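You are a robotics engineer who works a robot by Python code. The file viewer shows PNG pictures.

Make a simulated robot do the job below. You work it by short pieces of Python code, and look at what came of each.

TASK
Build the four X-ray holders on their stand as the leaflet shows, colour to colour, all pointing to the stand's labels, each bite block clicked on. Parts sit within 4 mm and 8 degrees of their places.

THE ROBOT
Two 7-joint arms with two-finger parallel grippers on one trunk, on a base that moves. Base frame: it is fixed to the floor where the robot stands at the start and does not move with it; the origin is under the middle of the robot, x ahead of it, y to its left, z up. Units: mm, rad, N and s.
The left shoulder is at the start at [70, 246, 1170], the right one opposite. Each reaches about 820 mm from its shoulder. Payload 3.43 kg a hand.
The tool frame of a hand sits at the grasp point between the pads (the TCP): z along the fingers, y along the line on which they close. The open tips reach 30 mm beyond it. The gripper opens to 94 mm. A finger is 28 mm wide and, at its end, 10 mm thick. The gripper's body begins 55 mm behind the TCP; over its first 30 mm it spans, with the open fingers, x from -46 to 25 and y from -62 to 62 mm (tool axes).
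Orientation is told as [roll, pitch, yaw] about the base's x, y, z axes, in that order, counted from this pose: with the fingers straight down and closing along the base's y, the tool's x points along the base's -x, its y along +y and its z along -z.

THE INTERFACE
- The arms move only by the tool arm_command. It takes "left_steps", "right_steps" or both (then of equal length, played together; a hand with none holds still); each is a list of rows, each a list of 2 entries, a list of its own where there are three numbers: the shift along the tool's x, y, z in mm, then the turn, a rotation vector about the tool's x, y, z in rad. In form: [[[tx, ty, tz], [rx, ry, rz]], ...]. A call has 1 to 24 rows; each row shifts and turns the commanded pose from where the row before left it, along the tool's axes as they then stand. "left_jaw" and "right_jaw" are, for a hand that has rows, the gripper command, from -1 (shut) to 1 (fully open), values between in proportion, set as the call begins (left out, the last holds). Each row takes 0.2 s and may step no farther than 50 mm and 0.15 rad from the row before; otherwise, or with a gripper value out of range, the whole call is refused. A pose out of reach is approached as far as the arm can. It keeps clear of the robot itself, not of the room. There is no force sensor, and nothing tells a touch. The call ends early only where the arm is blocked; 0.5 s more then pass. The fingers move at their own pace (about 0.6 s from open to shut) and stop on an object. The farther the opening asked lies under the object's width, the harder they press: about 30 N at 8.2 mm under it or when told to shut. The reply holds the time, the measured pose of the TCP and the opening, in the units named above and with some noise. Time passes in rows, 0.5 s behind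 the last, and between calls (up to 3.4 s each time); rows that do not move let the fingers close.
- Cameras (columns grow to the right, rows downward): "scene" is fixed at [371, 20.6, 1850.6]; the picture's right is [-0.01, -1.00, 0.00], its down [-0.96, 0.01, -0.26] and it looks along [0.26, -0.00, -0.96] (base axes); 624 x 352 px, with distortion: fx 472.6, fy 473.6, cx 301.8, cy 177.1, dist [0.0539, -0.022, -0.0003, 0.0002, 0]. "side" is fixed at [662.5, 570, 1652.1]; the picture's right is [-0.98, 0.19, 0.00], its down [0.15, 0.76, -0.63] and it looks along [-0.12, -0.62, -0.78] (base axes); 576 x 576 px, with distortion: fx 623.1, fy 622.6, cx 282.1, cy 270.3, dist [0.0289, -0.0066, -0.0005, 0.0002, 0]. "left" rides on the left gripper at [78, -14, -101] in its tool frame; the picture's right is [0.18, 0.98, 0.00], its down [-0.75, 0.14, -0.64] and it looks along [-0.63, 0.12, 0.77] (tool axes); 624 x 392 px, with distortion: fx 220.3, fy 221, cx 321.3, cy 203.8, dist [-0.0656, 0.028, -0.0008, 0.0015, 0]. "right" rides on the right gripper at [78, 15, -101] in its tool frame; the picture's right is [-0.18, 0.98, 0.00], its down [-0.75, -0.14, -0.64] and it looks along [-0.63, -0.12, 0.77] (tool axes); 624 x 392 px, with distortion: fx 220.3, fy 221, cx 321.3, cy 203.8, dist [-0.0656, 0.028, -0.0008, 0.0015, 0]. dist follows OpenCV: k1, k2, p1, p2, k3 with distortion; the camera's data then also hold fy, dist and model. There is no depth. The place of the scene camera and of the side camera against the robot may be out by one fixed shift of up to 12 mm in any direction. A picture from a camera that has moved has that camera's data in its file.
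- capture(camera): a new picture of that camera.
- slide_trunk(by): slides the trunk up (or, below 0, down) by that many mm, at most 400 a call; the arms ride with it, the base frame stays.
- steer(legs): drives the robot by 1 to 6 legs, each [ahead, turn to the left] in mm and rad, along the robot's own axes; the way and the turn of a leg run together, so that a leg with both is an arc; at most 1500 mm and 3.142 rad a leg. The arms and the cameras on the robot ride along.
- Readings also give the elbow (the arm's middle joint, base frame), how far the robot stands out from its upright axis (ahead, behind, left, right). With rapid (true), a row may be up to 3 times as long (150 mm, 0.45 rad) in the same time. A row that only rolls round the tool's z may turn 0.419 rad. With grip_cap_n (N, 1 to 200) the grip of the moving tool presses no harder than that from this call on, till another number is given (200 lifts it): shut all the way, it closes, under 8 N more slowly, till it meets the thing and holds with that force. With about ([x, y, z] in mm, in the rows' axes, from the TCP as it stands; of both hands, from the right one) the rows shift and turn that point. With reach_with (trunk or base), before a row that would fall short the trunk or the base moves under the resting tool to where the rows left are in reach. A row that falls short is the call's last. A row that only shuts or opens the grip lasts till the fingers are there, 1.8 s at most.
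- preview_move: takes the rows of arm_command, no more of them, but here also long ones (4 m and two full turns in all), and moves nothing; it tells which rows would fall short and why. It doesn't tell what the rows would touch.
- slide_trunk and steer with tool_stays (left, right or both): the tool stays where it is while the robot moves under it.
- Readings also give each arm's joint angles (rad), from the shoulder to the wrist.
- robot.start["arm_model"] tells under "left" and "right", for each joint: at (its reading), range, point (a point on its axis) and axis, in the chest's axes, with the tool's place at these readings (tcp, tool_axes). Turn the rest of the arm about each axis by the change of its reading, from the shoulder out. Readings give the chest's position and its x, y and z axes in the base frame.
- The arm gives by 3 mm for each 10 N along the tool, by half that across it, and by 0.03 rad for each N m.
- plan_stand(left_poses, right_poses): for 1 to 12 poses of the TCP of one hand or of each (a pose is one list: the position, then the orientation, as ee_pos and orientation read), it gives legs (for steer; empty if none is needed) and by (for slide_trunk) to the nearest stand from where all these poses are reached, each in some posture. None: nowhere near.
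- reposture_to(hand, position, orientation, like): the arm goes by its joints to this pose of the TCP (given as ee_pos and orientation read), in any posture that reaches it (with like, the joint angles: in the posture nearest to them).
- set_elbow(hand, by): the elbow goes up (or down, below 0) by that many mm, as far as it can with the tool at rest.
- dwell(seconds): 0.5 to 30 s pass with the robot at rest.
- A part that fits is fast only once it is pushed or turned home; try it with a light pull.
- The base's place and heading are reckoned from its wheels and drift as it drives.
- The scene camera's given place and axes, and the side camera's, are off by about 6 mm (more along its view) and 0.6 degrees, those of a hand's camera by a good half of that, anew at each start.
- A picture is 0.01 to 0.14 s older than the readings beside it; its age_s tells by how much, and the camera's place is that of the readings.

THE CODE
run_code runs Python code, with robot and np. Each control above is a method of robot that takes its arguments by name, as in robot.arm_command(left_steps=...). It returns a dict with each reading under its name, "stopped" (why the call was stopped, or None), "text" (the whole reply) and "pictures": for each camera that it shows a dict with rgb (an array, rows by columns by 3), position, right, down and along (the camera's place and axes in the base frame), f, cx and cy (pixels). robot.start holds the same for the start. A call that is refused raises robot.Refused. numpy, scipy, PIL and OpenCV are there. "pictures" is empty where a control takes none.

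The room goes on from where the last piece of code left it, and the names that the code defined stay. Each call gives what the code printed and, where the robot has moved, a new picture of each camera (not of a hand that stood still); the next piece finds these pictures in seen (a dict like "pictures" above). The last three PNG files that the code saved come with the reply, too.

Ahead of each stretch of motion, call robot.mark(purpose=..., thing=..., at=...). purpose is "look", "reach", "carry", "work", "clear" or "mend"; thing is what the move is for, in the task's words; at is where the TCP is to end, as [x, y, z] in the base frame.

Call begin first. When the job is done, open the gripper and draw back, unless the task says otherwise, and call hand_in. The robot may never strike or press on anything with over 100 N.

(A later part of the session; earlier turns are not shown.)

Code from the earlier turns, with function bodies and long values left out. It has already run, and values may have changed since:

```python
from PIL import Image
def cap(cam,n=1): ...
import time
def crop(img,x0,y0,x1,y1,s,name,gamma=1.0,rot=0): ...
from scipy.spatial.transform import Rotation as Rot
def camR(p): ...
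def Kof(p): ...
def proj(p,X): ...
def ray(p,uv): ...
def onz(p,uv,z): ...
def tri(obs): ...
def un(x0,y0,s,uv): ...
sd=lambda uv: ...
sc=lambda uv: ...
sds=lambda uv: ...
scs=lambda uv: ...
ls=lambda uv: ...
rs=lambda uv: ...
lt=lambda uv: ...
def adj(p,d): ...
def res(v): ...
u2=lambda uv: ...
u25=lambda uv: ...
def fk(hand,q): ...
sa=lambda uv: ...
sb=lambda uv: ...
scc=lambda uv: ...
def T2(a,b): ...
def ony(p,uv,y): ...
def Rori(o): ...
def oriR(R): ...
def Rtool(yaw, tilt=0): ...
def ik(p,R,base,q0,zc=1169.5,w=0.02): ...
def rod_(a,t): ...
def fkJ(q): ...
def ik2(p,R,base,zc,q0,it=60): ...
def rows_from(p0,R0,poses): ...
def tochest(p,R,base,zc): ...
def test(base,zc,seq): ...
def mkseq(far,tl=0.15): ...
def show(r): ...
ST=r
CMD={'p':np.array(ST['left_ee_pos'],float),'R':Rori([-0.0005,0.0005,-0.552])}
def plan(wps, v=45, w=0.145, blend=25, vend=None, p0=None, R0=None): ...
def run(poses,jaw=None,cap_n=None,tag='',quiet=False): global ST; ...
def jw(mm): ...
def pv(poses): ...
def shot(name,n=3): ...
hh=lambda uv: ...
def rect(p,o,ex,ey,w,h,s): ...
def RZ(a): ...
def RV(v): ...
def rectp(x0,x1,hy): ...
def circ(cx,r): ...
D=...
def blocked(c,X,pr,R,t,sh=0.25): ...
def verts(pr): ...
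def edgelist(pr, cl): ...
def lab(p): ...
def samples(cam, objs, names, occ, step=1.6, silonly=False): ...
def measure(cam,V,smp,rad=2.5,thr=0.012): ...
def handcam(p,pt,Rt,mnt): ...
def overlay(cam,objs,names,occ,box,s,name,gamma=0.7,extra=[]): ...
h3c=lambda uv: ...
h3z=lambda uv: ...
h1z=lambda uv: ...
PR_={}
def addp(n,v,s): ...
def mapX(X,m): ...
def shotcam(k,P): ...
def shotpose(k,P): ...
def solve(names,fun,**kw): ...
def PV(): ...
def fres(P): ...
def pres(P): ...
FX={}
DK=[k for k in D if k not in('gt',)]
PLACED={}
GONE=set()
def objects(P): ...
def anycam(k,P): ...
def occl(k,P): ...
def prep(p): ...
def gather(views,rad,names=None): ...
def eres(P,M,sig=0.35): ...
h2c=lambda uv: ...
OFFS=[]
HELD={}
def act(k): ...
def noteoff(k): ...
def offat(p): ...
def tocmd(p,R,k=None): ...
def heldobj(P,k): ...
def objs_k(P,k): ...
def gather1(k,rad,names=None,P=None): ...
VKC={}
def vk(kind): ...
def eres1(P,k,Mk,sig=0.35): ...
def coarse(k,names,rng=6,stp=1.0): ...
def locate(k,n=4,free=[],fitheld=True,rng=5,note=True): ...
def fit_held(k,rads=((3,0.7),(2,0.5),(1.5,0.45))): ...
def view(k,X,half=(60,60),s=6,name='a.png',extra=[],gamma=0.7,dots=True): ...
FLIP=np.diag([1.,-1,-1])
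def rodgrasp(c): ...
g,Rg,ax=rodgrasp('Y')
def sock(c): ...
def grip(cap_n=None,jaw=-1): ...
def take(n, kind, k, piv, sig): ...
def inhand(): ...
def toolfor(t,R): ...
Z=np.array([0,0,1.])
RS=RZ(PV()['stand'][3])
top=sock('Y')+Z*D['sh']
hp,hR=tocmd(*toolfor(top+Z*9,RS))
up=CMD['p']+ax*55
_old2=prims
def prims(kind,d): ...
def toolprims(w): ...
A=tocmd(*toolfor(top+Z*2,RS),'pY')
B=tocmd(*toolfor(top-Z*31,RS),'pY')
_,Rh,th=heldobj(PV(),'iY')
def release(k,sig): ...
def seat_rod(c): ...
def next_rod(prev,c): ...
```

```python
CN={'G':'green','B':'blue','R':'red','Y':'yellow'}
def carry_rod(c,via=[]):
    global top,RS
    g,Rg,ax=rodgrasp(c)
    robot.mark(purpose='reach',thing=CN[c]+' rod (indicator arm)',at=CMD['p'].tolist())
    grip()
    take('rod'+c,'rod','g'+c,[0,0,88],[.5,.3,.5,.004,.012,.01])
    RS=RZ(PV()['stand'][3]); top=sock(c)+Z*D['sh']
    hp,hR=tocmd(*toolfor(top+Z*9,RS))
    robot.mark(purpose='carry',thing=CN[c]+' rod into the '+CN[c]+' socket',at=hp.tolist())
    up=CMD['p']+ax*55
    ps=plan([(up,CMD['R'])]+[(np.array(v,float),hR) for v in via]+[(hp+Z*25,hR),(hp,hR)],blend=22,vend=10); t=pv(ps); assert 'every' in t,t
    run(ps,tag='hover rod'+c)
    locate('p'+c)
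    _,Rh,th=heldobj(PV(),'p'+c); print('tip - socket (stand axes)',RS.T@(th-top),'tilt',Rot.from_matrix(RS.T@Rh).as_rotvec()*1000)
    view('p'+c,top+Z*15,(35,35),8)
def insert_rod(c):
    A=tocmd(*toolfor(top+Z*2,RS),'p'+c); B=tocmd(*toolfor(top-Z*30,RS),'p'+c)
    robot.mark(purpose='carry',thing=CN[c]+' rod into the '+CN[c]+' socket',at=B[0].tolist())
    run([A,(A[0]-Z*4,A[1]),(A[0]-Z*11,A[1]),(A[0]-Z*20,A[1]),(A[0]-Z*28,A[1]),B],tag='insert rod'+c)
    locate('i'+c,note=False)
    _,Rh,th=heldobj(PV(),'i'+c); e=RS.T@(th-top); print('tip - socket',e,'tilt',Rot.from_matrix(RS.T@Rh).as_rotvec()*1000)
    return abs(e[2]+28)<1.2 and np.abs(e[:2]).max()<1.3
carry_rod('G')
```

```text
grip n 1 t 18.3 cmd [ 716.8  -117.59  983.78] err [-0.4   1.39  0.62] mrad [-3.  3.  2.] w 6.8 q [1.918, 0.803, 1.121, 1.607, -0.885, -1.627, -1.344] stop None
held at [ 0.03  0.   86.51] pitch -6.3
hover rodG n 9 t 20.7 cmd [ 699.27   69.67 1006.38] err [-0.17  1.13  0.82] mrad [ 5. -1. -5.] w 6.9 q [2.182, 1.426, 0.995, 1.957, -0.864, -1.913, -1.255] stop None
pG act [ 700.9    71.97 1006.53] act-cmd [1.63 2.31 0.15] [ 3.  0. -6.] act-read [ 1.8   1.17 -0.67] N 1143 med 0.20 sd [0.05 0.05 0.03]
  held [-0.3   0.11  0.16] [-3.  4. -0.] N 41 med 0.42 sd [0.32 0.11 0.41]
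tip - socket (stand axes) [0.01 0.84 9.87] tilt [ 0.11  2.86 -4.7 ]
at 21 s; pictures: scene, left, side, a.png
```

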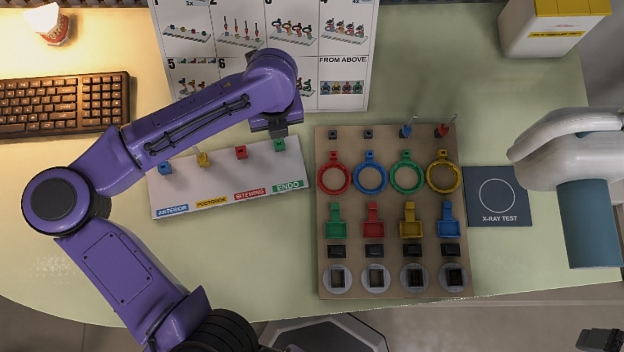

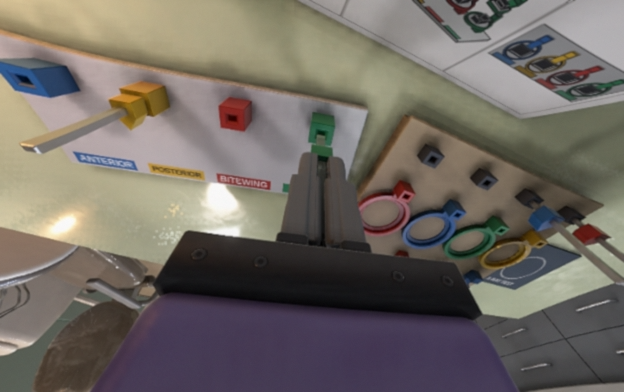

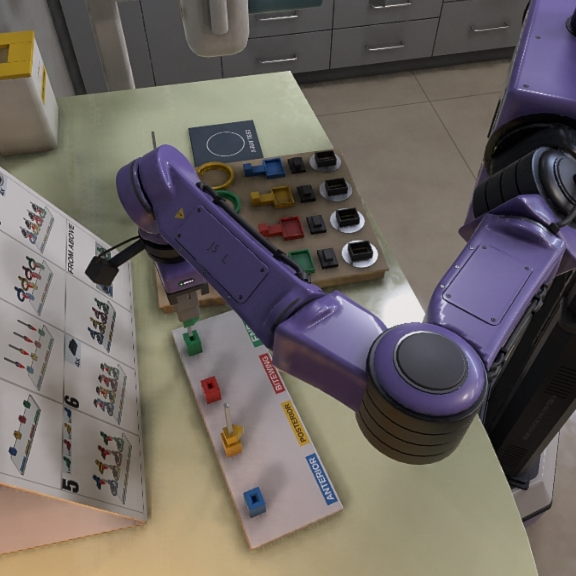

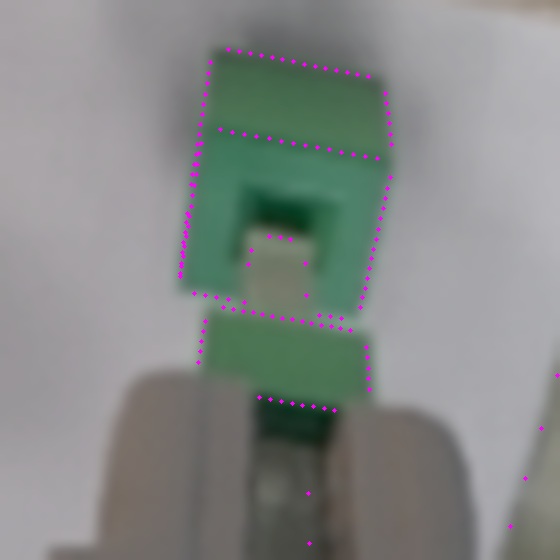

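```python
ok=insert_rod('G')
if ok: next_rod('G','B')
```

```text
insert rodG n 6 t 22.2 cmd [699.2   68.8  966.51] err [-0.5   0.8   2.79] mrad [5. 1. 1.] w 6.9 q [2.119, 1.421, 0.951, 1.958, -0.974, -1.777, -1.306] stop None
iG act [700.07  70.8  968.82] act-cmd [0.87 1.99 2.31] [ 4. -0. -2.] act-read [ 1.37  1.2  -0.48] N 984 med 0.19 sd [0.04 0.04 0.03]
  held [-0.27  0.31  0.23] [ 3. -5.  2.] N 31 med 0.15 sd [0.33 0.11 0.42]
tip - socket [  0.08   0.63 -27.75] tilt [ 6.6  -9.75  6.51]
every row is in reach
reach rodB n 13 t 26.1 cmd [ 717.85 -193.23  985.1 ] err [-1.35  2.43  0.6 ] mrad [ 1.  7. -0.] w 24.4 q [1.847, 0.555, 1.173, 1.368, -0.831, -1.644, -1.333] stop None
gB act [ 718.91 -190.61  984.84] act-cmd [ 1.06  2.62 -0.26] [ 1.  4. -0.] act-read [ 2.41  0.19 -0.86] N 744 med 0.24 sd [0.06 0.06 0.07]
rod in tool [0.51 0.55 1.57] rot [-2.32  3.85 -2.19] placed [0.   0.   0.   0.22 0.   0.  ]
at 26 s; pictures: scene, left, side
```

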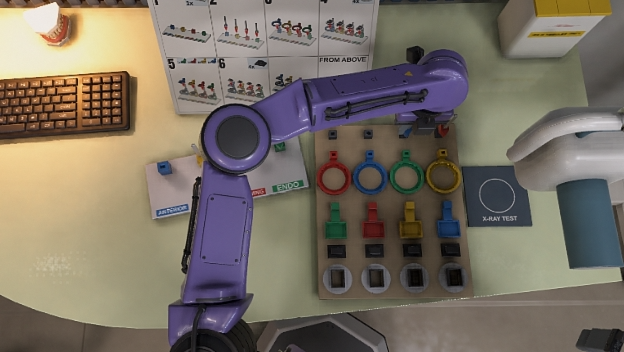

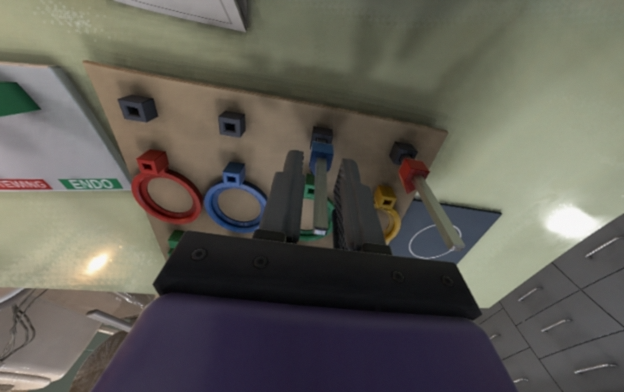

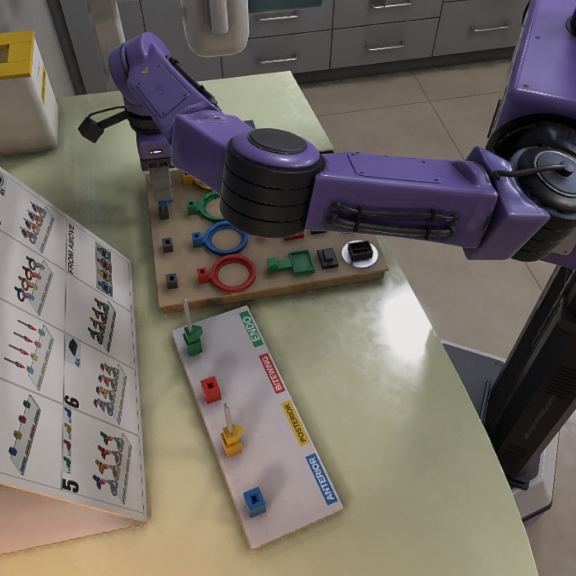

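```python
carry_rod('B',via=[[704,10,1105],[652,285,1105]])
```

```text
grip n 1 t 26.6 cmd [ 717.85 -193.23  985.1 ] err [-1.85  2.33  1.  ] mrad [ 3. -2. -1.] w 6.3 q [1.85, 0.557, 1.171, 1.377, -0.841, -1.639, -1.328] stop None
held at [ 0.86  0.   89.57] pitch -3.9
hover rodB n 17 t 30.5 cmd [ 646.75  305.85 1009.19] err [-1.05  1.55  0.01] mrad [2. 1. 1.] w 6.4 q [2.131, 2.147, 1.328, 2.033, -0.771, -2.473, -1.511] stop None
pB act [ 649.4   307.72 1008.48] act-cmd [ 2.66  1.88 -0.71] [4. 4. 0.] act-read [ 3.7   0.32 -0.72] N 960 med 0.21 sd [0.07 0.04 0.1 ]
  held [ 0.04  0.18 -0.07] [-5.  1.  2.] N 50 med 0.40 sd [0.29 0.11 0.39]
tip - socket (stand axes) [ 1.11 -0.7   8.54] tilt [-1.88  6.16  3.37]
at 30 s; pictures: scene, left, side, a.png
```

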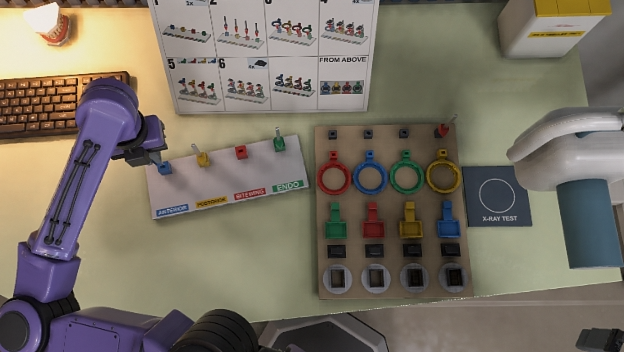

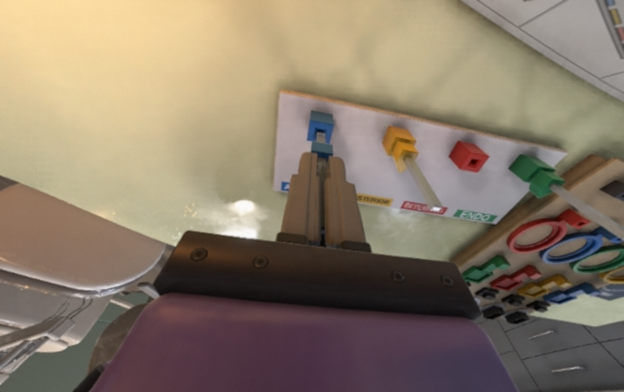

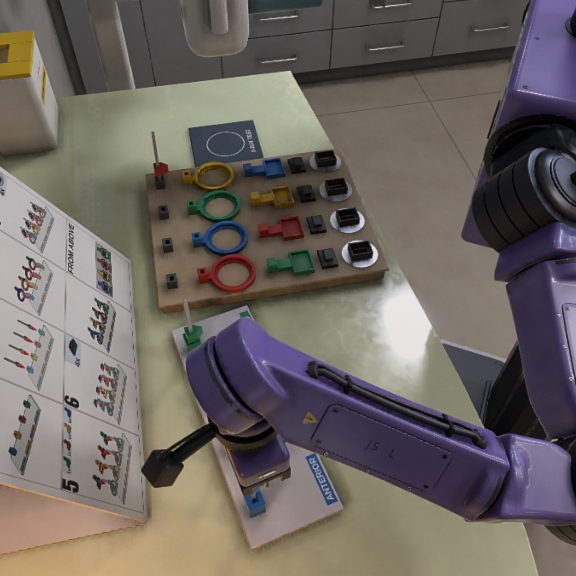

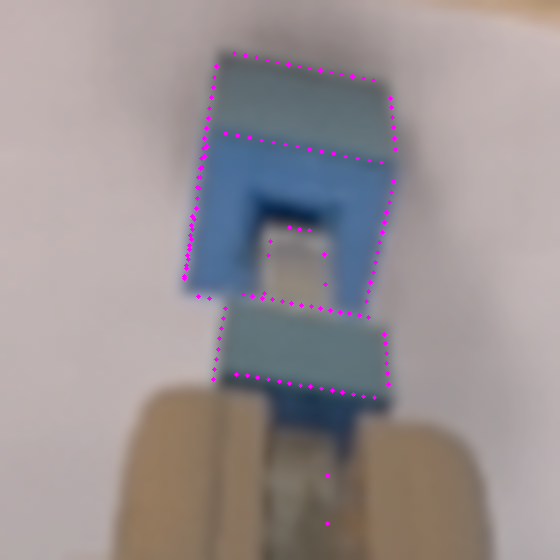

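```python
print(ST['left_elbow'])
ok=insert_rod('B')
if ok: next_rod('B','R')
```

```text
[351.5, 418.5, 1096.7]
insert rodB n 6 t 32.0 cmd [645.01 306.01 970.65] err [-1.51  1.69  1.95] mrad [ 3. -5. -2.] w 6.4 q [2.218, 2.218, 1.19, 2.051, -0.939, -2.391, -1.609] stop None
iB act [646.86 307.92 972.14] act-cmd [1.85 1.91 1.49] [ 4. -1. -3.] act-read [ 3.36  0.22 -0.46] N 937 med 0.20 sd [0.05 0.04 0.07]
  held [-0.05  0.46  0.01] [ 1. -4.  0.] N 39 med 0.17 sd [0.31 0.11 0.41]
tip - socket [  0.02   0.92 -27.71] tilt [ 5.05 -9.96 -4.48]
every row is in reach
reach rodR n 19 t 37.0 cmd [ 720.04 -268.77  983.69] err [-0.74  0.87  0.01] mrad [-2. -1. -2.] w 24.3 q [1.667, 0.304, 1.401, 1.019, -0.892, -1.796, -1.304] stop None
gR act [ 720.54 -266.76  983.6 ] act-cmd [ 0.51  2.01 -0.1 ] [-3. -8.  1.] act-read [ 1.24  1.14 -0.1 ] N 670 med 0.27 sd [0.11 0.07 0.15]
rod in tool [-0.16 -0.33  0.33] rot [3.86 8.26 1.51] placed [0.   0.   0.   0.22 0.   0.  ]
at 37 s; pictures: scene, left, side
```

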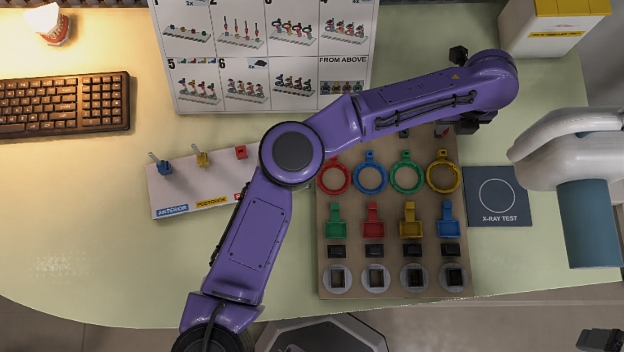

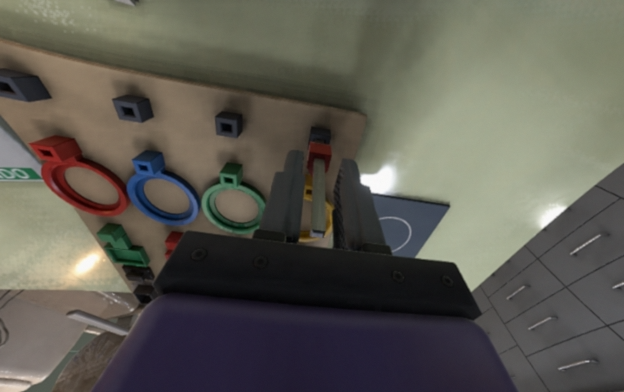

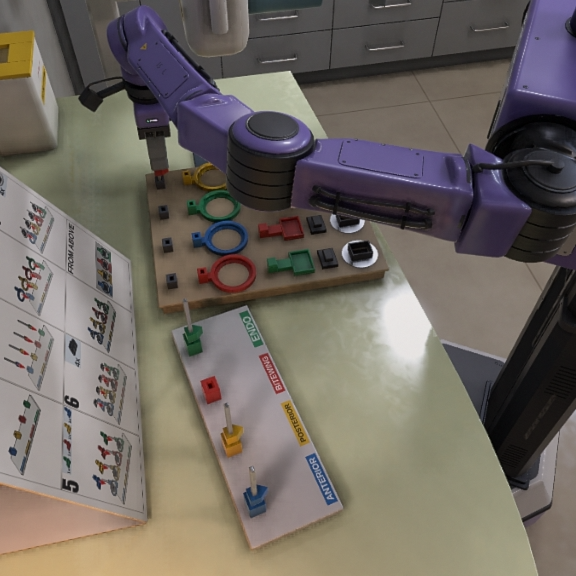

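```python
WR={c:cap(c,2) for c in ['scene','side']}; WRq=np.array(ST['left_joint angles']); WRp=act('gR')
carry_rod('R',via=[[700,20,1103],[684,135,1103]])
```

```text
grip n 1 t 37.5 cmd [ 720.04 -268.77  983.69] err [-0.64  1.27  0.01] mrad [-2. -1. -1.] w 6.4 q [1.667, 0.304, 1.401, 1.019, -0.892, -1.798, -1.304] stop None
held at [ 0.55  0.   88.33] pitch -8.1
hover rodR n 15 t 41.0 cmd [ 681.58  147.89 1007.77] err [-0.88  3.11 -1.37] mrad [-0. -2. -0.] w 6.4 q [2.117, 1.726, 1.147, 2.056, -0.852, -2.117, -1.297] stop None
pR act [ 682.58  150.79 1006.66] act-cmd [ 1.    2.9  -1.12] [-0.  3. -3.] act-read [ 1.88 -0.21  0.26] N 1191 med 0.27 sd [0.04 0.04 0.04]
  held [-0.34  0.06  0.31] [-4. -0. -0.] N 43 med 0.52 sd [0.33 0.11 0.42]
tip - socket (stand axes) [-0.87  0.25  8.33] tilt [-5.94  4.37  0.5 ]
at 41 s; pictures: scene, left, side, a.png
```

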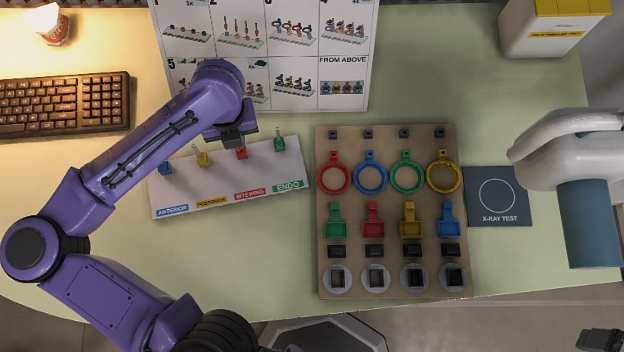

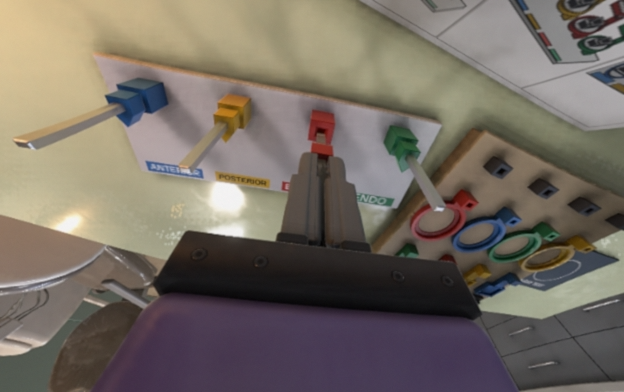

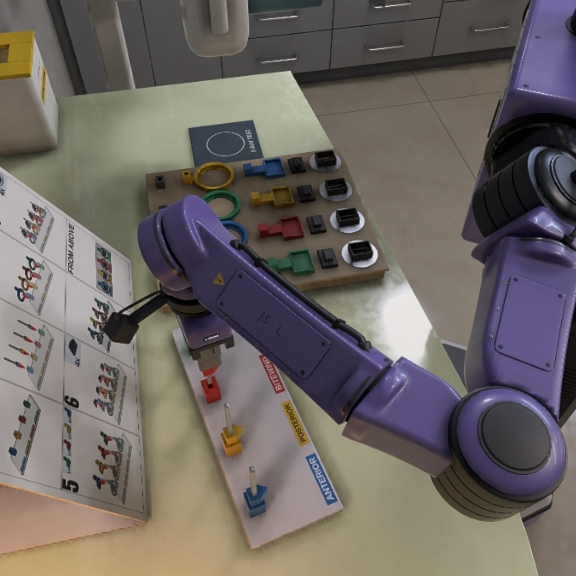

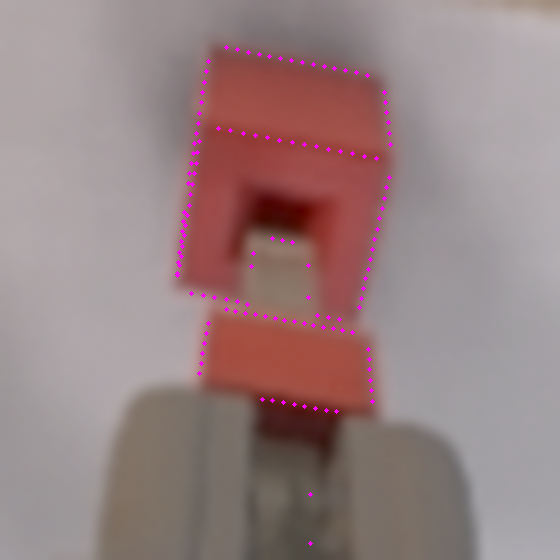

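```python
ok=insert_rod('R'); print(ok)
GONE_AT={'h1':'','h2':'','h3':'','gY':'','pY':'Y','iY':'Y','gG':'Y','pG':'YG','iG':'YG','gB':'YG','pB':'YGB','iB':'YGB','gR':'YGB','pR':'YGBR','iR':'YGBR','scene':'','side':'','left':''}
INH={'pY':'Y','iY':'Y','pG':'G','iG':'G','pB':'B','iB':'B','pR':'R','iR':'R'}
_held=dict(HELD); _placed=dict(PLACED); _gone=set(GONE)
def objects_all(P):
    g=set(GONE); GONE.clear(); pl=dict(PLACED); PLACED.clear(); O=objects(P); GONE.update(g); PLACED.update(pl)
    for n,kind in pl.items():
        v=P['at_'+n]; O['@'+n]=(kind,RV([v[4],v[5],0])@RZ(v[3]),v[:3])
    return O
def gatherB(views,rad):
    P=PV(); D.update(zip(DK,P['dims'])); O=objects_all(P); M={}
    for k in views:
        Ok={n:o for n,o in O.items() if not((n.startswith('rod') and n[3] in GONE_AT[k]) or (n.startswith('@rod') and (n[4] not in GONE_AT[k] or INH.get(k)==n[4])))}
        c=anycam(k,P); oc=occl(k,P)
        if k in INH: p,R=shotpose(k,P); oc=oc+[([(rectp(-9,9,9),0,90,'',1)],R,p)]
        sm=samples(c,Ok,list(Ok),oc,step=2.2)
        M[k]={n:measure(c,verts(prims(O[n][0],D))@O[n][1].T+O[n][2],s,rad) for n,s in sm.items()}
    return M
def eresB(P,M,sig):
    d=dict(D); d.update(zip(DK,P['dims'])); O=objects_all(P); VK={}; VW={}; r=[]
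    for k,Mk in M.items():
        X=[]
        for n,(I,J,S,q,nn,w) in Mk.items():
            if n not in VW:
                kind,R,t=O[n]
                if kind not in VK: VK[kind]=verts(prims(kind,d))
                VW[n]=VK[kind]@R.T+t
            V=VW[n]; X.append(V[I]*(1-S[:,None])+V[J]*S[:,None])
        Q,N,W=[np.concatenate([v[i] for v in Mk.values()]) for i in (3,4,5)]
        r.append(((proj(anycam(k,P),np.concatenate(X))-Q)*N).sum(1)*W/sig)
    return np.concatenate(r)
vs=['scene','side','left','h1','h2','h3','gY','pY','gG','pG','gB','pB','gR','pR','iR']
for k in vs[3:]: PR_['d_'+k][1][:]=0; PR_['d_'+k][2][:]=[2.5,2.5,1.5,.004,.004,.004]
nm=['c_scene','c_side','c_left']+['d_'+k for k in vs[3:]]+['stand','tray','dims','mnt','fing','at_rodY','at_rodG','at_rodB']+['ring'+c for c in 'RBGY']
t=time.time()
for rad,sg in ((2.5,0.6),(1.6,0.5)):
    M=gatherB(vs,rad); SD=solve(nm,lambda P:np.r_[eresB(P,M,sg),fres(P)],n=4); print(time.time()-t,np.median(np.abs(eresB(PV(),M,1))))
P=PV(); D.update(zip(DK,P['dims'])); VKC.clear()
print({k:round(float(v),1) for k,v in D.items()})
for n in nm[3:]:
    if n!='dims': print(n,P[n][:3],(P[n][3:]*1000).round(1))
```

```text
insert rodR n 6 t 42.6 cmd [682.22 147.24 969.45] err [-0.62  1.26  1.65] mrad [3. 6. 0.] w 6.4 q [2.086, 1.719, 1.065, 2.051, -0.976, -1.981, -1.372] stop None
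iR act [682.79 149.49 970.04] act-cmd [0.57 2.25 0.59] [ 2. 11. -2.] act-read [ 1.19  0.99 -1.06] N 1119 med 0.27 sd [0.03 0.03 0.03]
  held [-0.15  0.37  0.16] [ 3. -5.  0.] N 31 med 0.15 sd [0.33 0.1  0.42]
tip - socket [ -0.59   0.74 -28.42] tilt [11.07  2.46  1.11]
True
39.341673851013184 0.2052327078540126
70.7961642742157 0.1868404669178005
{'sp': 80.9, 'sa': 19.7, 'sb': 21.6, 'sh': 27.9, 'px0': -96.7, 'px1': 21.0, 'pl': 164.4, 'lx0': -94.6, 'lx1': -80.9, 'lw': 32.7, 'tl': 178.0, 'tw': 149.4, 'rw': 5.9, 'rl': 115.0, 'cw': 15.1, 'c0': 30.4, 'c1': 46.9, 'hw': 15.2, 'hh': 19.9, 'gw': 14.2, 'gh': 20.4, 'gc': 46.5, 'gR': 36.0, 'gr': 24.1, 'gt': 10.0, 'bx': 13.4, 'by': 16.2, 'bh': 17.3, 'bt0': -63.2, 'bt1': -30.3, 'btw': 21.4, 'bth': 8.3, 'bah': 9.0, 'sx': 25.4, 'sy': 35.5, 'sz': 5.3, 'kx': 13.1, 'ky': 20.5, 'kz': 13.4, 'dR': 28.3, 'dt': 1.5, 'qx': 33.8, 'qy': 25.8, 'qz': 14.6}
d_h1 [-2.26  2.99 -0.11] [-2.8 -4.8  0.5]
d_h2 [-1.7   1.77  1.33] [-1.7 -9.1 -0.4]
d_h3 [ 1.02 -1.28  0.6 ] [1.8 0.2 1.2]
d_gY [1.24 0.15 0.28] [ 3.4 -2.9  0.3]
d_pY [1.72 0.43 0.49] [0.8 0.7 0.9]
d_gG [ 1.88  0.45 -1.99] [-0.6  1.3  0.5]
d_pG [ 1.58  0.88 -0.06] [-0.1 -0.2 -1.6]
d_gB [2.03 0.08 0.  ] [-1.1 -4.1  0.6]
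d_pB [ 3.63  0.36 -0.54] [0.9 1.1 0. ]
d_gR [ 0.58  0.81 -0.15] [ 0.9 -3.9  1.3]
d_pR [ 1.35 -0.46  0.73] [ 0.4  1.6 -2. ]
d_iR [ 0.94  0.83 -0.64] [-0.6  1.2 -1.7]
stand [674.68 189.82 883.04] [214.1]
tray [ 568.29 -155.81  895.86] [17.6]
mnt [0.81 0.23 1.46] [-2.   0.4 -0.5]
fing [12.98 29.84] []
at_rodY [665.33 229.11 882.52] [227.3   1.9  -2.3]
at_rodG [700.01  71.05 882.57] [209.8   3.7  -7.5]
at_rodB [648.12 308.07 882.53] [227.2   0.    2. ]
ringR [107.08 112.09   0.  ] []
ringB [107.1   37.09   0.  ] []
ringG [107.15 -37.87  -0.  ] []
ringY [ 107.21 -113.09   -0.01] []
at 43 s; pictures: scene, left, side
```

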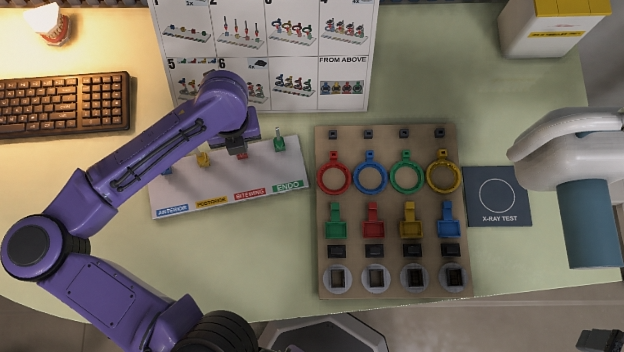

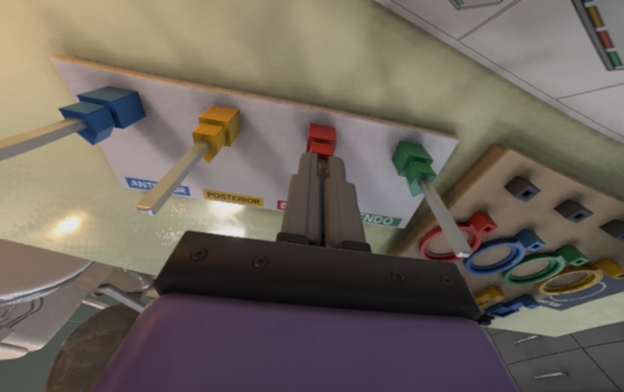

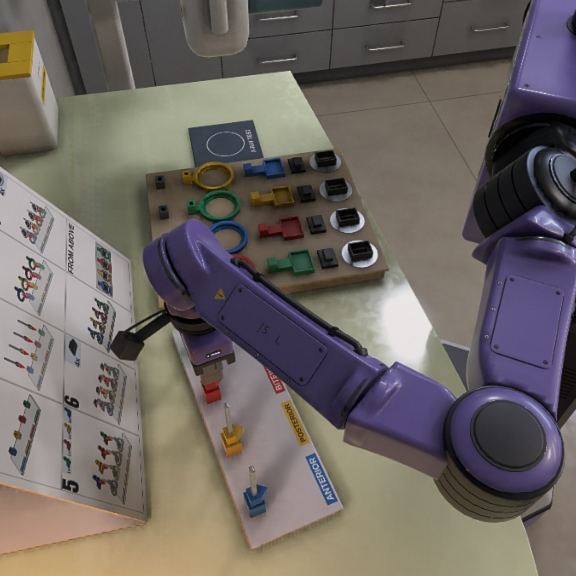

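```python
OFFS.clear()
for k in ['h3','gY','pY','gG','pG','gB','pB','gR','pR']: noteoff(k)
for c in 'YGB':
    v=PR_['at_rod'+c]; v[1]=v[0].copy(); v[2]=np.array([.15,.15,.15,.01,.008,.008])
GRASP={'ring':(3.5,9.5),'block':(0,4.0),'coll':(0,4.5),'sensor':(0,7.0)}  # TCP x in the part's frame, height of the finger tips
def graspof(n,tilt=0.0):
    kind,R,t=objects(PV())[n]; gx,gz=GRASP[kind]; Rg=Rtool(np.arctan2(R[1,0],R[0,0]),tilt)
    return t+R@[gx,0,gz+14*abs(np.sin(tilt))]-Rg[:,2]*30,Rg
def reach(n,thing,w_open,upz,via=[],tilt=0.0,w_rel=None,hi=45,free=[]):
    g,Rg=graspof(n,tilt); gp,gR=tocmd(g,Rg)
    up=CMD['p'].copy(); up[2]=upz
    wps=[(up,CMD['R'])]+[(np.array(v,float),gR) for v in via]+[(gp+Z*hi,gR),(gp,gR)]
    ps=plan(wps,blend=22,vend=10); t=pv(ps); assert 'every' in t,t
    robot.mark(purpose='clear',thing='the part just placed',at=up.tolist())
    run([(CMD['p'],CMD['R'])],jaw=jw(w_rel or w_open),tag='open',quiet=True)
    robot.mark(purpose='reach',thing=thing,at=g.tolist())
    run(ps,jaw=jw(w_open),tag='reach '+n)
    locate('g'+n,free=[n]+free); g,Rg=graspof(n,tilt); p,R=act('g'+n); print('grasp point in tool',R.T@(g-p),'rot',Rot.from_matrix(R.T@Rg).as_rotvec()*1000)
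seat_rod('R'); PR_['at_rodR'][0][2]=PR_['at_rodR'][1][2]=882.55
reach('ringR','red ring',28,1052,via=[[682,30,1048]],hi=60)
view('gringR',objects(PV())['ringR'][2]+Z*10,(55,50),7);
```

```text
reach ringR n 11 t 46.0 cmd [675.51 -42.94 935.46] err [-1.31  2.34 -2.16] mrad [5. 6. 3.] w 28.7 q [1.782, 1.101, 1.199, 1.901, -1.045, -1.644, -1.295] stop None
gringR act [676.51 -41.06 934.31] act-cmd [ 1.    1.89 -1.14] [5. 6. 1.] act-read [ 2.31 -0.46  1.01] N 944 med 0.20 sd [0.02 0.03 0.02]
grasp point in tool [ 0.13  1.11 -1.06] rot [-6.91  3.37  7.05]
at 46 s; pictures: scene, left, side, a.png
```

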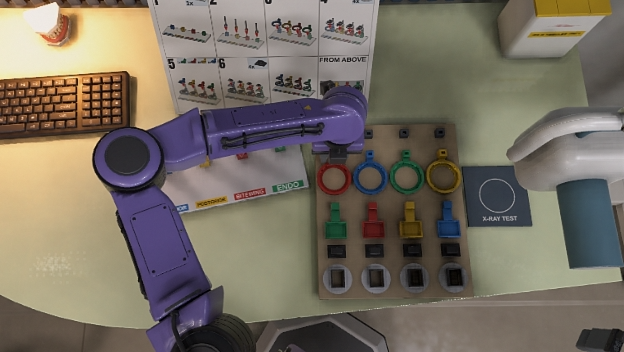

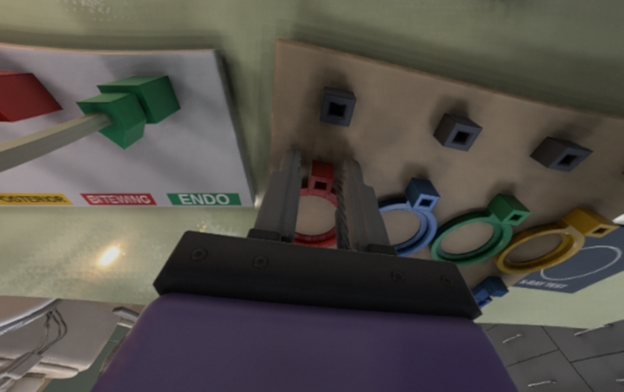

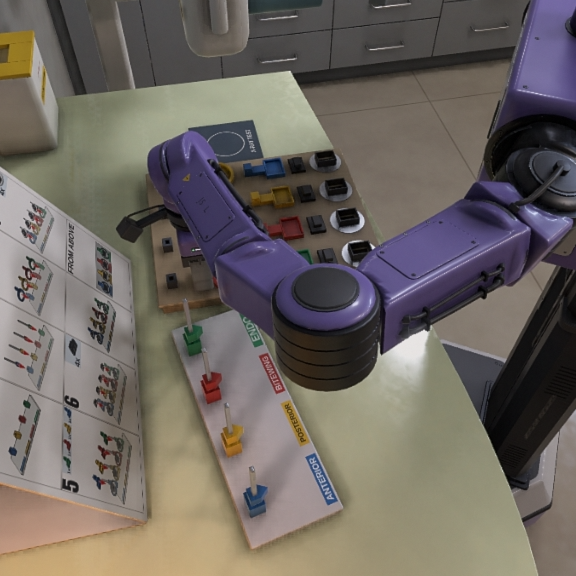

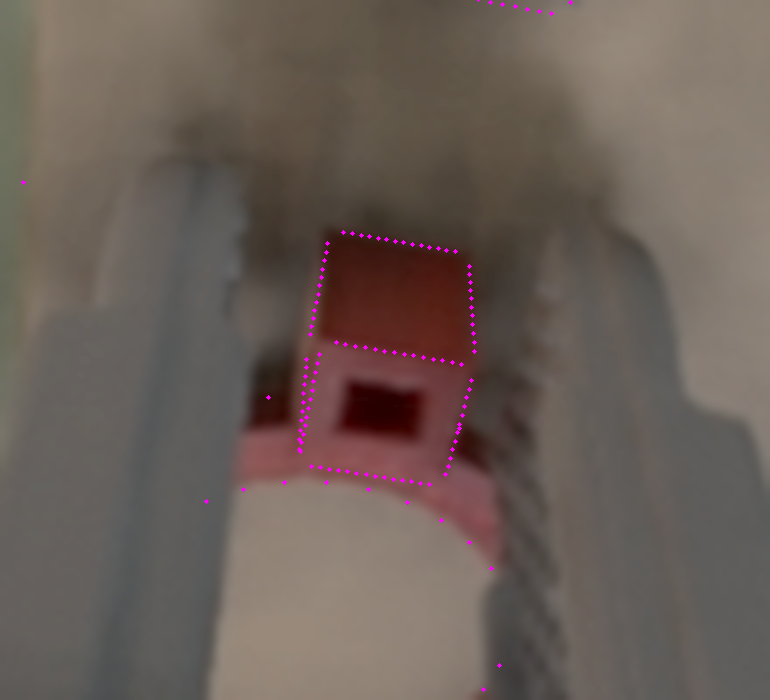

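```python
def rodtop(c):
    _,R,t=objects(PV())['rod'+c]; return t+R[:,2]*D['rl'],R
def relrod(k,c):
    tp,Rr=rodtop(c); _,Rh,th=heldobj(PV(),k); e=RS.T@(th-tp); print('hub bottom - rod top',e,'turn vs rod',(Rot.from_matrix(Rr.T@Rh).as_rotvec()*1000).round(),'rod lean',(PV()['at_rod'+c][3:]*1000).round()); return e
def carry_hub(n,thing,via,lift=30,gap=12,piv=[0,0,14],over=16):
    kind=objects(PV())[n][0]; c=n[-1]
    robot.mark(purpose='reach',thing=thing,at=CMD['p'].tolist())
    grip(); take(n,kind,'g'+n,piv,[.4,.3,.4,.004,.012,.01])
    tp,Rr=rodtop(c); hp,hR=tocmd(*toolfor(tp+Z*gap,RS))
    robot.mark(purpose='carry',thing=thing+' onto the '+CN[c]+' rod',at=hp.tolist())
    up=CMD['p']+Z*lift; R0=CMD['R']
    wps=[(up,R0)]+[(np.array(v[:3],float),R0 if len(v)>3 else hR) for v in via]+[(hp+Z*over,hR),(hp,hR)]
    ps=plan(wps,blend=22,vend=9); t=pv(ps); assert 'every' in t,t
    run(ps,tag='hover '+n)
    locate('p'+n,free=['at_rod'+c]); relrod('p'+n,c)
    view('p'+n,rodtop(c)[0]+Z*8,(36,40),10)
carry_hub('ringR','red ring',via=[[678,0,1062]],lift=60)
```

```text
grip n 1 t 46.5 cmd [675.51 -42.94 935.46] err [-1.31  2.54 -2.36] mrad [-2.  4. -1.] w 14.1 q [1.78, 1.107, 1.201, 1.902, -1.049, -1.635, -1.302] stop None
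held at [-3.23  0.   38.45] pitch -3.4
hover ringR n 10 t 49.0 cmd [ 685.99  148.42 1048.51] err [-0.19  0.18 -0.51] mrad [6. 3. 1.] w 14.1 q [2.231, 1.679, 1.152, 2.011, -0.689, -2.292, -1.183] stop None
pringR act [ 687.72  149.61 1048.58] act-cmd [1.73 1.19 0.07] [ 3.  1. -1.] act-read [1.92 1.01 0.58] N 1076 med 0.17 sd [0.07 0.05 0.06]
  held [-0.16 -0.34 -0.37] [0. 9. 8.] N 37 med 0.25 sd [0.2  0.15 0.31]
hub bottom - rod top [ 1.36 -1.52 12.04] turn vs rod [-3. 14. 17.] rod lean [208.   7.  -2.]
at 49 s; pictures: scene, left, side, a.png
```

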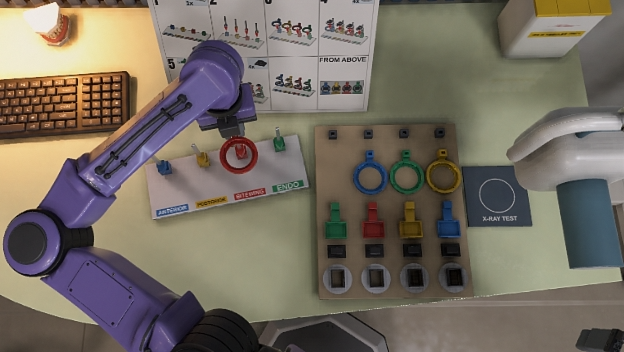

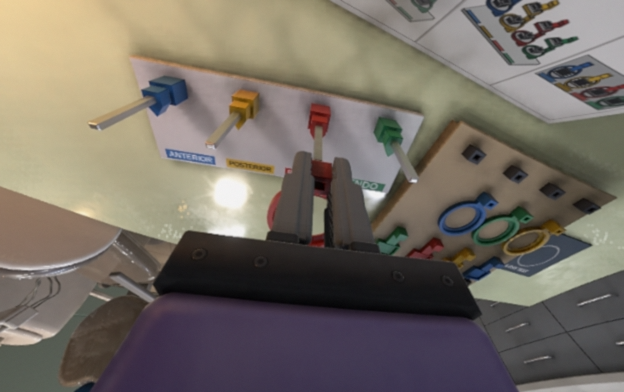

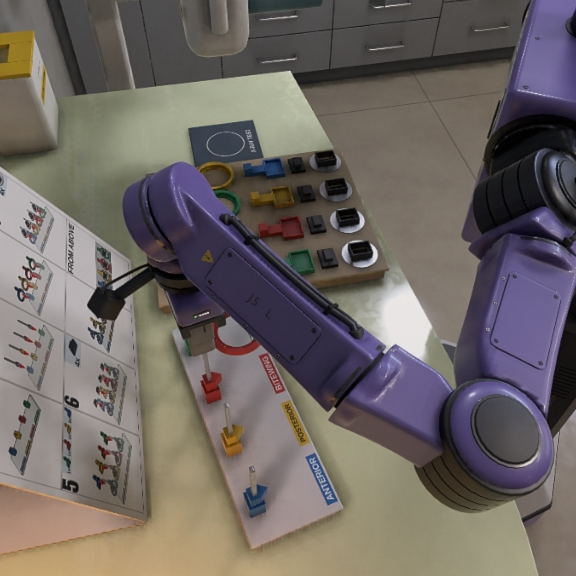

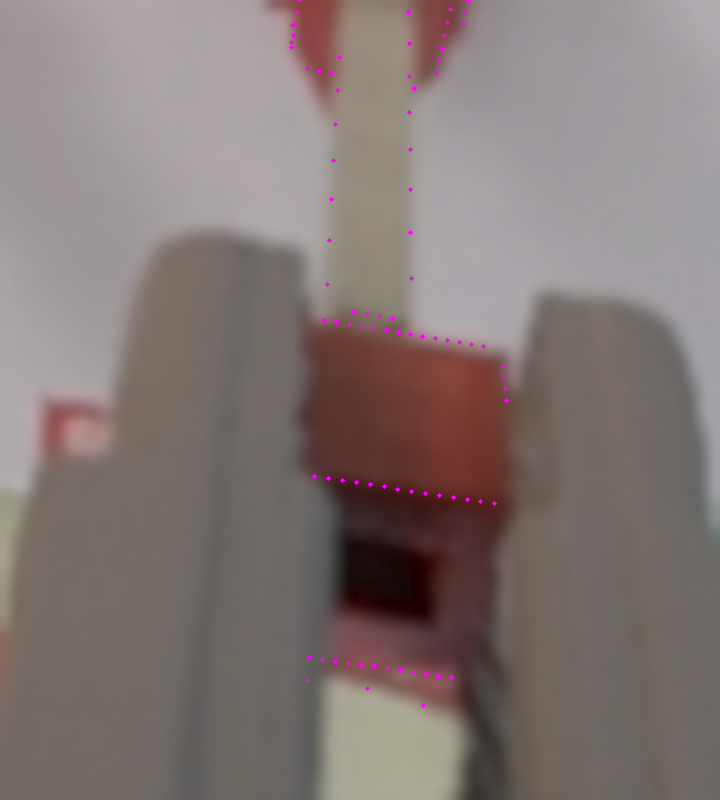

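```python
def fixed(c,n=6):
    q=adj(FX[c],PV()['c_'+c]); q={k:v for k,v in q.items() if k not in('lab','spl','mask')}; q['rgb']=cap(c,n)['rgb']; prep(q); return q
def viewf(q,k,X,half=(25,40),s=10,name='b.png',gamma=0.7,extra=[],dots=True):
    P=PV(); u=proj(q,X)[0].round().astype(int); O=objs_k(P,k); H,W=q['rgb'].shape[:2]
    box=(max(u[0]-half[0],0),max(u[1]-half[1],0),min(u[0]+half[0],W),min(u[1]+half[1],H))
    return overlay(q,O,list(O) if dots else [],occl(k,P),box,s,name,gamma,extra)
q=fixed('side')
a=viewf(q,'pringR',rodtop('R')[0]-Z*30,(25,40),11,None); b=viewf(q,'pringR',rodtop('R')[0]-Z*30,(25,40),11,None,dots=False)
Image.fromarray(np.hstack([a,b])).save('b.png')
view('pringR',rodtop('Y')[0]-Z*30,(170,60),4.5);
```

```text
at 49 s; pictures: b.png, a.png
```

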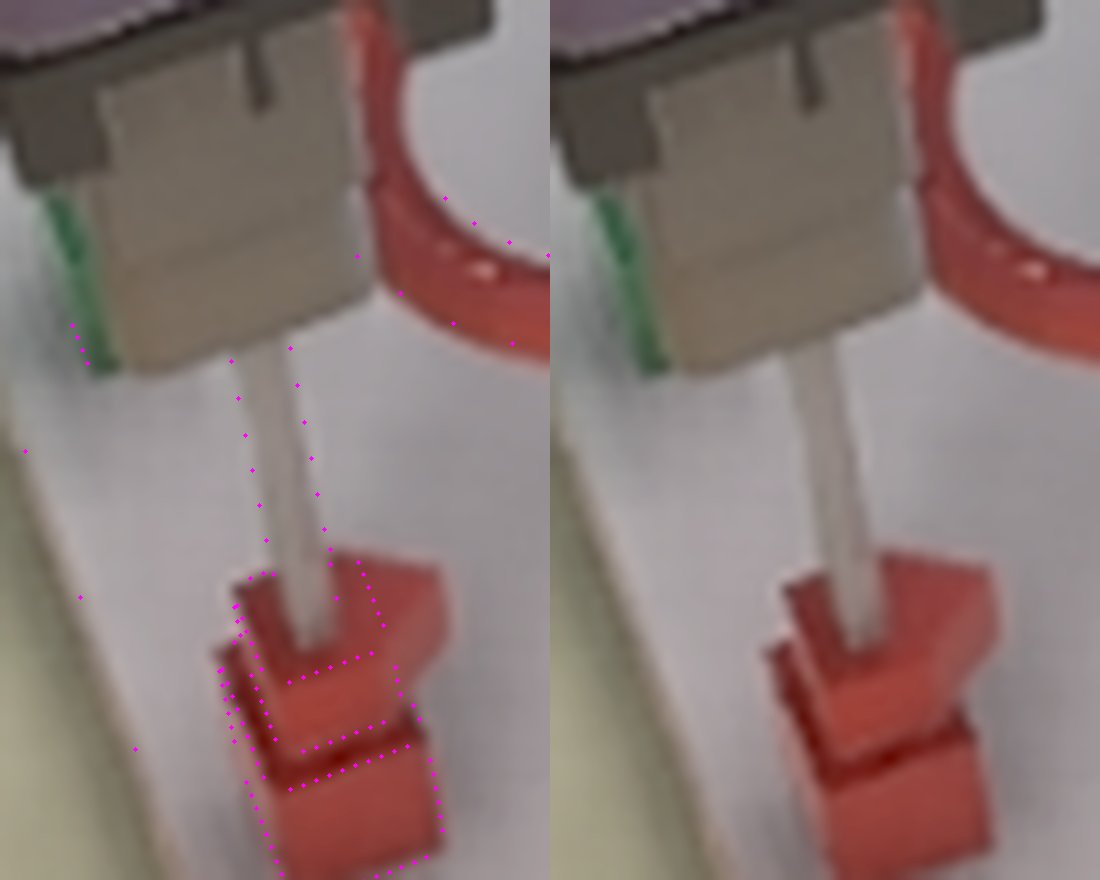

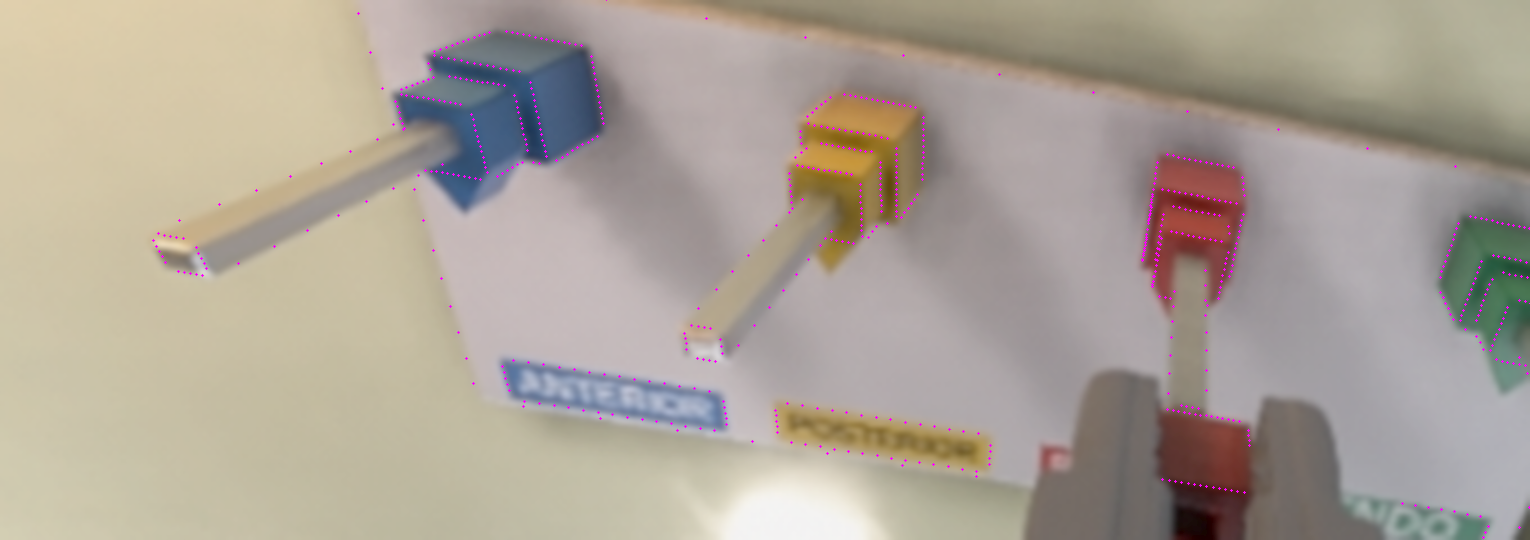

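```python
def thread(n,thing,depth=7,k=None):
    c=n[-1]; k=k or 'p'+n; tp,Rr=rodtop(c); Rw=RS
    A=tocmd(*toolfor(tp+Z*4,Rw),k); 
    robot.mark(purpose='carry',thing=thing+' onto the '+CN[c]+' rod',at=(A[0]-Z*(4+depth)).tolist())
    run([A,(A[0]-Z*3.5,A[1]),(A[0]-Z*7,A[1]),(A[0]-Z*(4+depth),A[1])],tag='thread '+n)
    locate('t'+n,free=['at_rod'+c],note=False); return relrod('t'+n,c)
e=thread('ringR','red ring')
view('tringR',rodtop('R')[0],(36,40),8);
```

```text
thread ringR n 4 t 50.1 cmd [ 683.93  149.62 1029.51] err [1.27 1.88 0.99] mrad [6. 3. 2.] w 14.1 q [2.131, 1.703, 1.196, 2.037, -0.777, -2.204, -1.253] stop None
tringR act [ 685.99  151.68 1029.35] act-cmd [ 2.06  2.06 -0.16] [5. 4. 0.] act-read [ 0.79  0.18 -1.15] N 1111 med 0.19 sd [0.06 0.05 0.05]
  held [-0.18 -0.34 -0.37] [0. 8. 7.] N 38 med 0.20 sd [0.2  0.15 0.31]
hub bottom - rod top [ 0.12  0.44 -7.13] turn vs rod [1. 4. 3.] rod lean [212.   2.  -3.]
at 50 s; pictures: scene, left, side, a.png
```

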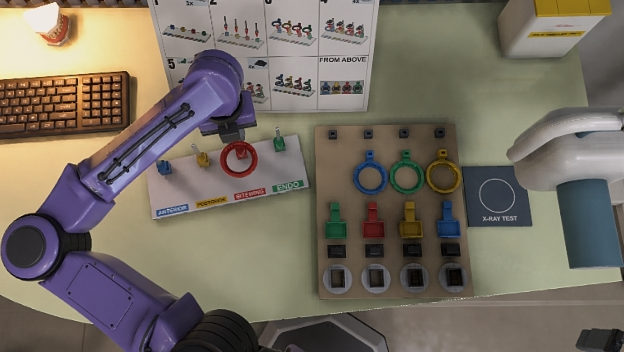

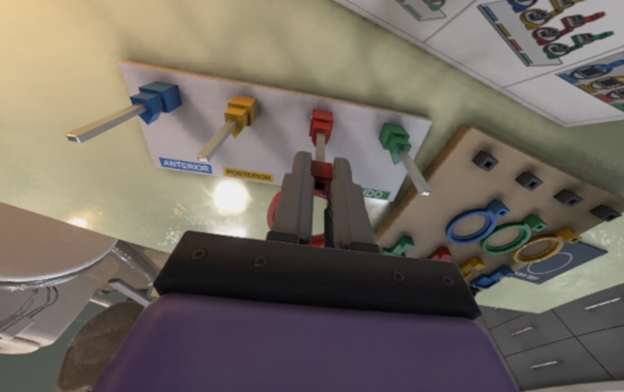

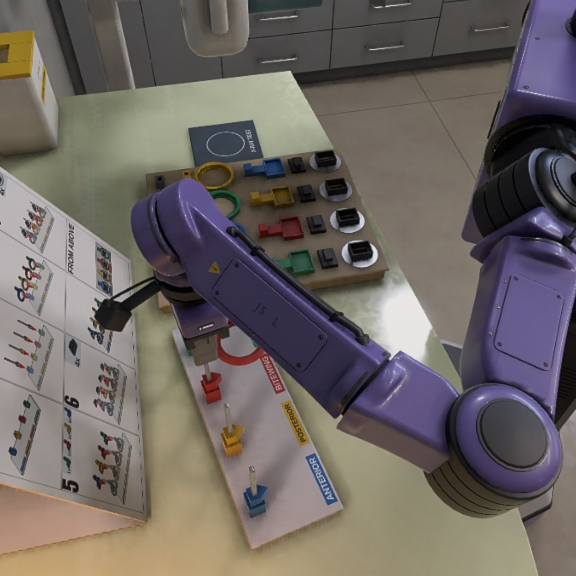

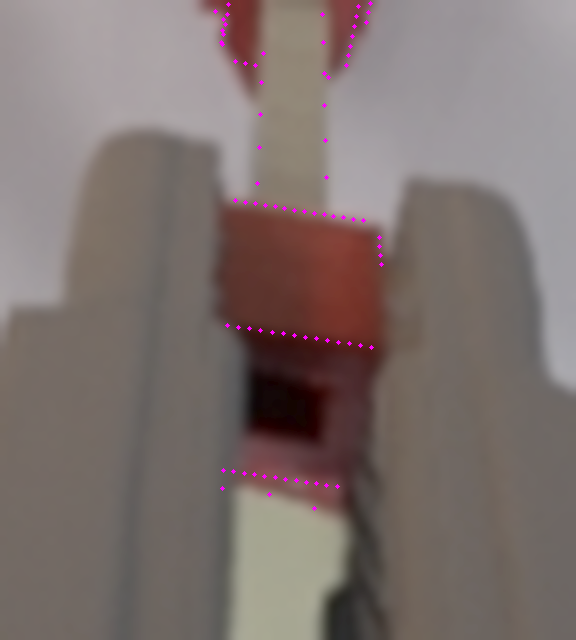

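```python
def slide(n,thing):
    c=n[-1]; _,Rr,t=objects(PV())['rod'+c]; seat=t+Rr[:,2]*D['c1']
    _,Rh,th=heldobj(PV(),'t'+n); d=seat-Z*1.5-th; d[:2]*=0.7
    robot.mark(purpose='carry',thing=thing+' down onto the collar',at=(CMD['p']+d).tolist())
    run(plan([(CMD['p']+d,CMD['R'])],v=18,vend=4),tag='slide '+n)
    locate('s'+n,free=['at_rod'+c],note=False); _,Rr,t=objects(PV())['rod'+c]; _,Rh,th=heldobj(PV(),'s'+n); e=RS.T@(th-t-Rr[:,2]*D['c1']); print('hub bottom - collar top',e)
    return abs(e[2])<1.3
def seat_ring(c):
    _,Rr,t=objects(PV())['rod'+c]; addp('at_ring'+c,[*(t+Rr[:,2]*D['c1']),PV()['stand'][3],0,0],[.4,.4,.5,.04,.02,.03]); PLACED['ring'+c]='ring'; HELD.clear()
ok=slide('ringR','red ring')
view('sringR',sock('R')+Z*55,(50,60),6)
if ok:
    seat_ring('R'); reach('ringB','blue ring',28,1052,via=[[682,20,1050]],hi=50)
```

```text
slide ringR n 6 t 51.8 cmd [684.05 149.38 967.01] err [-0.05  2.02  0.49] mrad [4. 3. 2.] w 14.1 q [2.087, 1.73, 1.063, 2.051, -1.0, -1.963, -1.396] stop None
sringR act [685.8  151.33 967.22] act-cmd [1.76 1.95 0.21] [4. 3. 1.] act-read [ 1.8  -0.07 -0.28] N 1036 med 0.17 sd [0.03 0.03 0.03]
  held [ 0.04 -0.32 -0.02] [-0. -1.  9.] N 19 med 0.13 sd [0.23 0.15 0.33]
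hub bottom - collar top [ 0.51  0.27 -0.76]
reach ringB n 12 t 55.2 cmd [ 676.99 -118.63  936.3 ] err [-1.09 -0.17  1.1 ] mrad [6. 3. 1.] w 28.1 q [1.787, 0.836, 1.182, 1.723, -0.99, -1.587, -1.257] stop None
gringB act [ 678.37 -118.16  936.61] act-cmd [1.38 0.47 0.31] [6. 4. 0.] act-read [ 2.47  0.64 -0.79] N 675 med 0.16 sd [0.03 0.05 0.03]
grasp point in tool [-0.14 -0.84  1.25] rot [-6.05 -0.25  9.27]
at 55 s; pictures: scene, left, side, a.png
```

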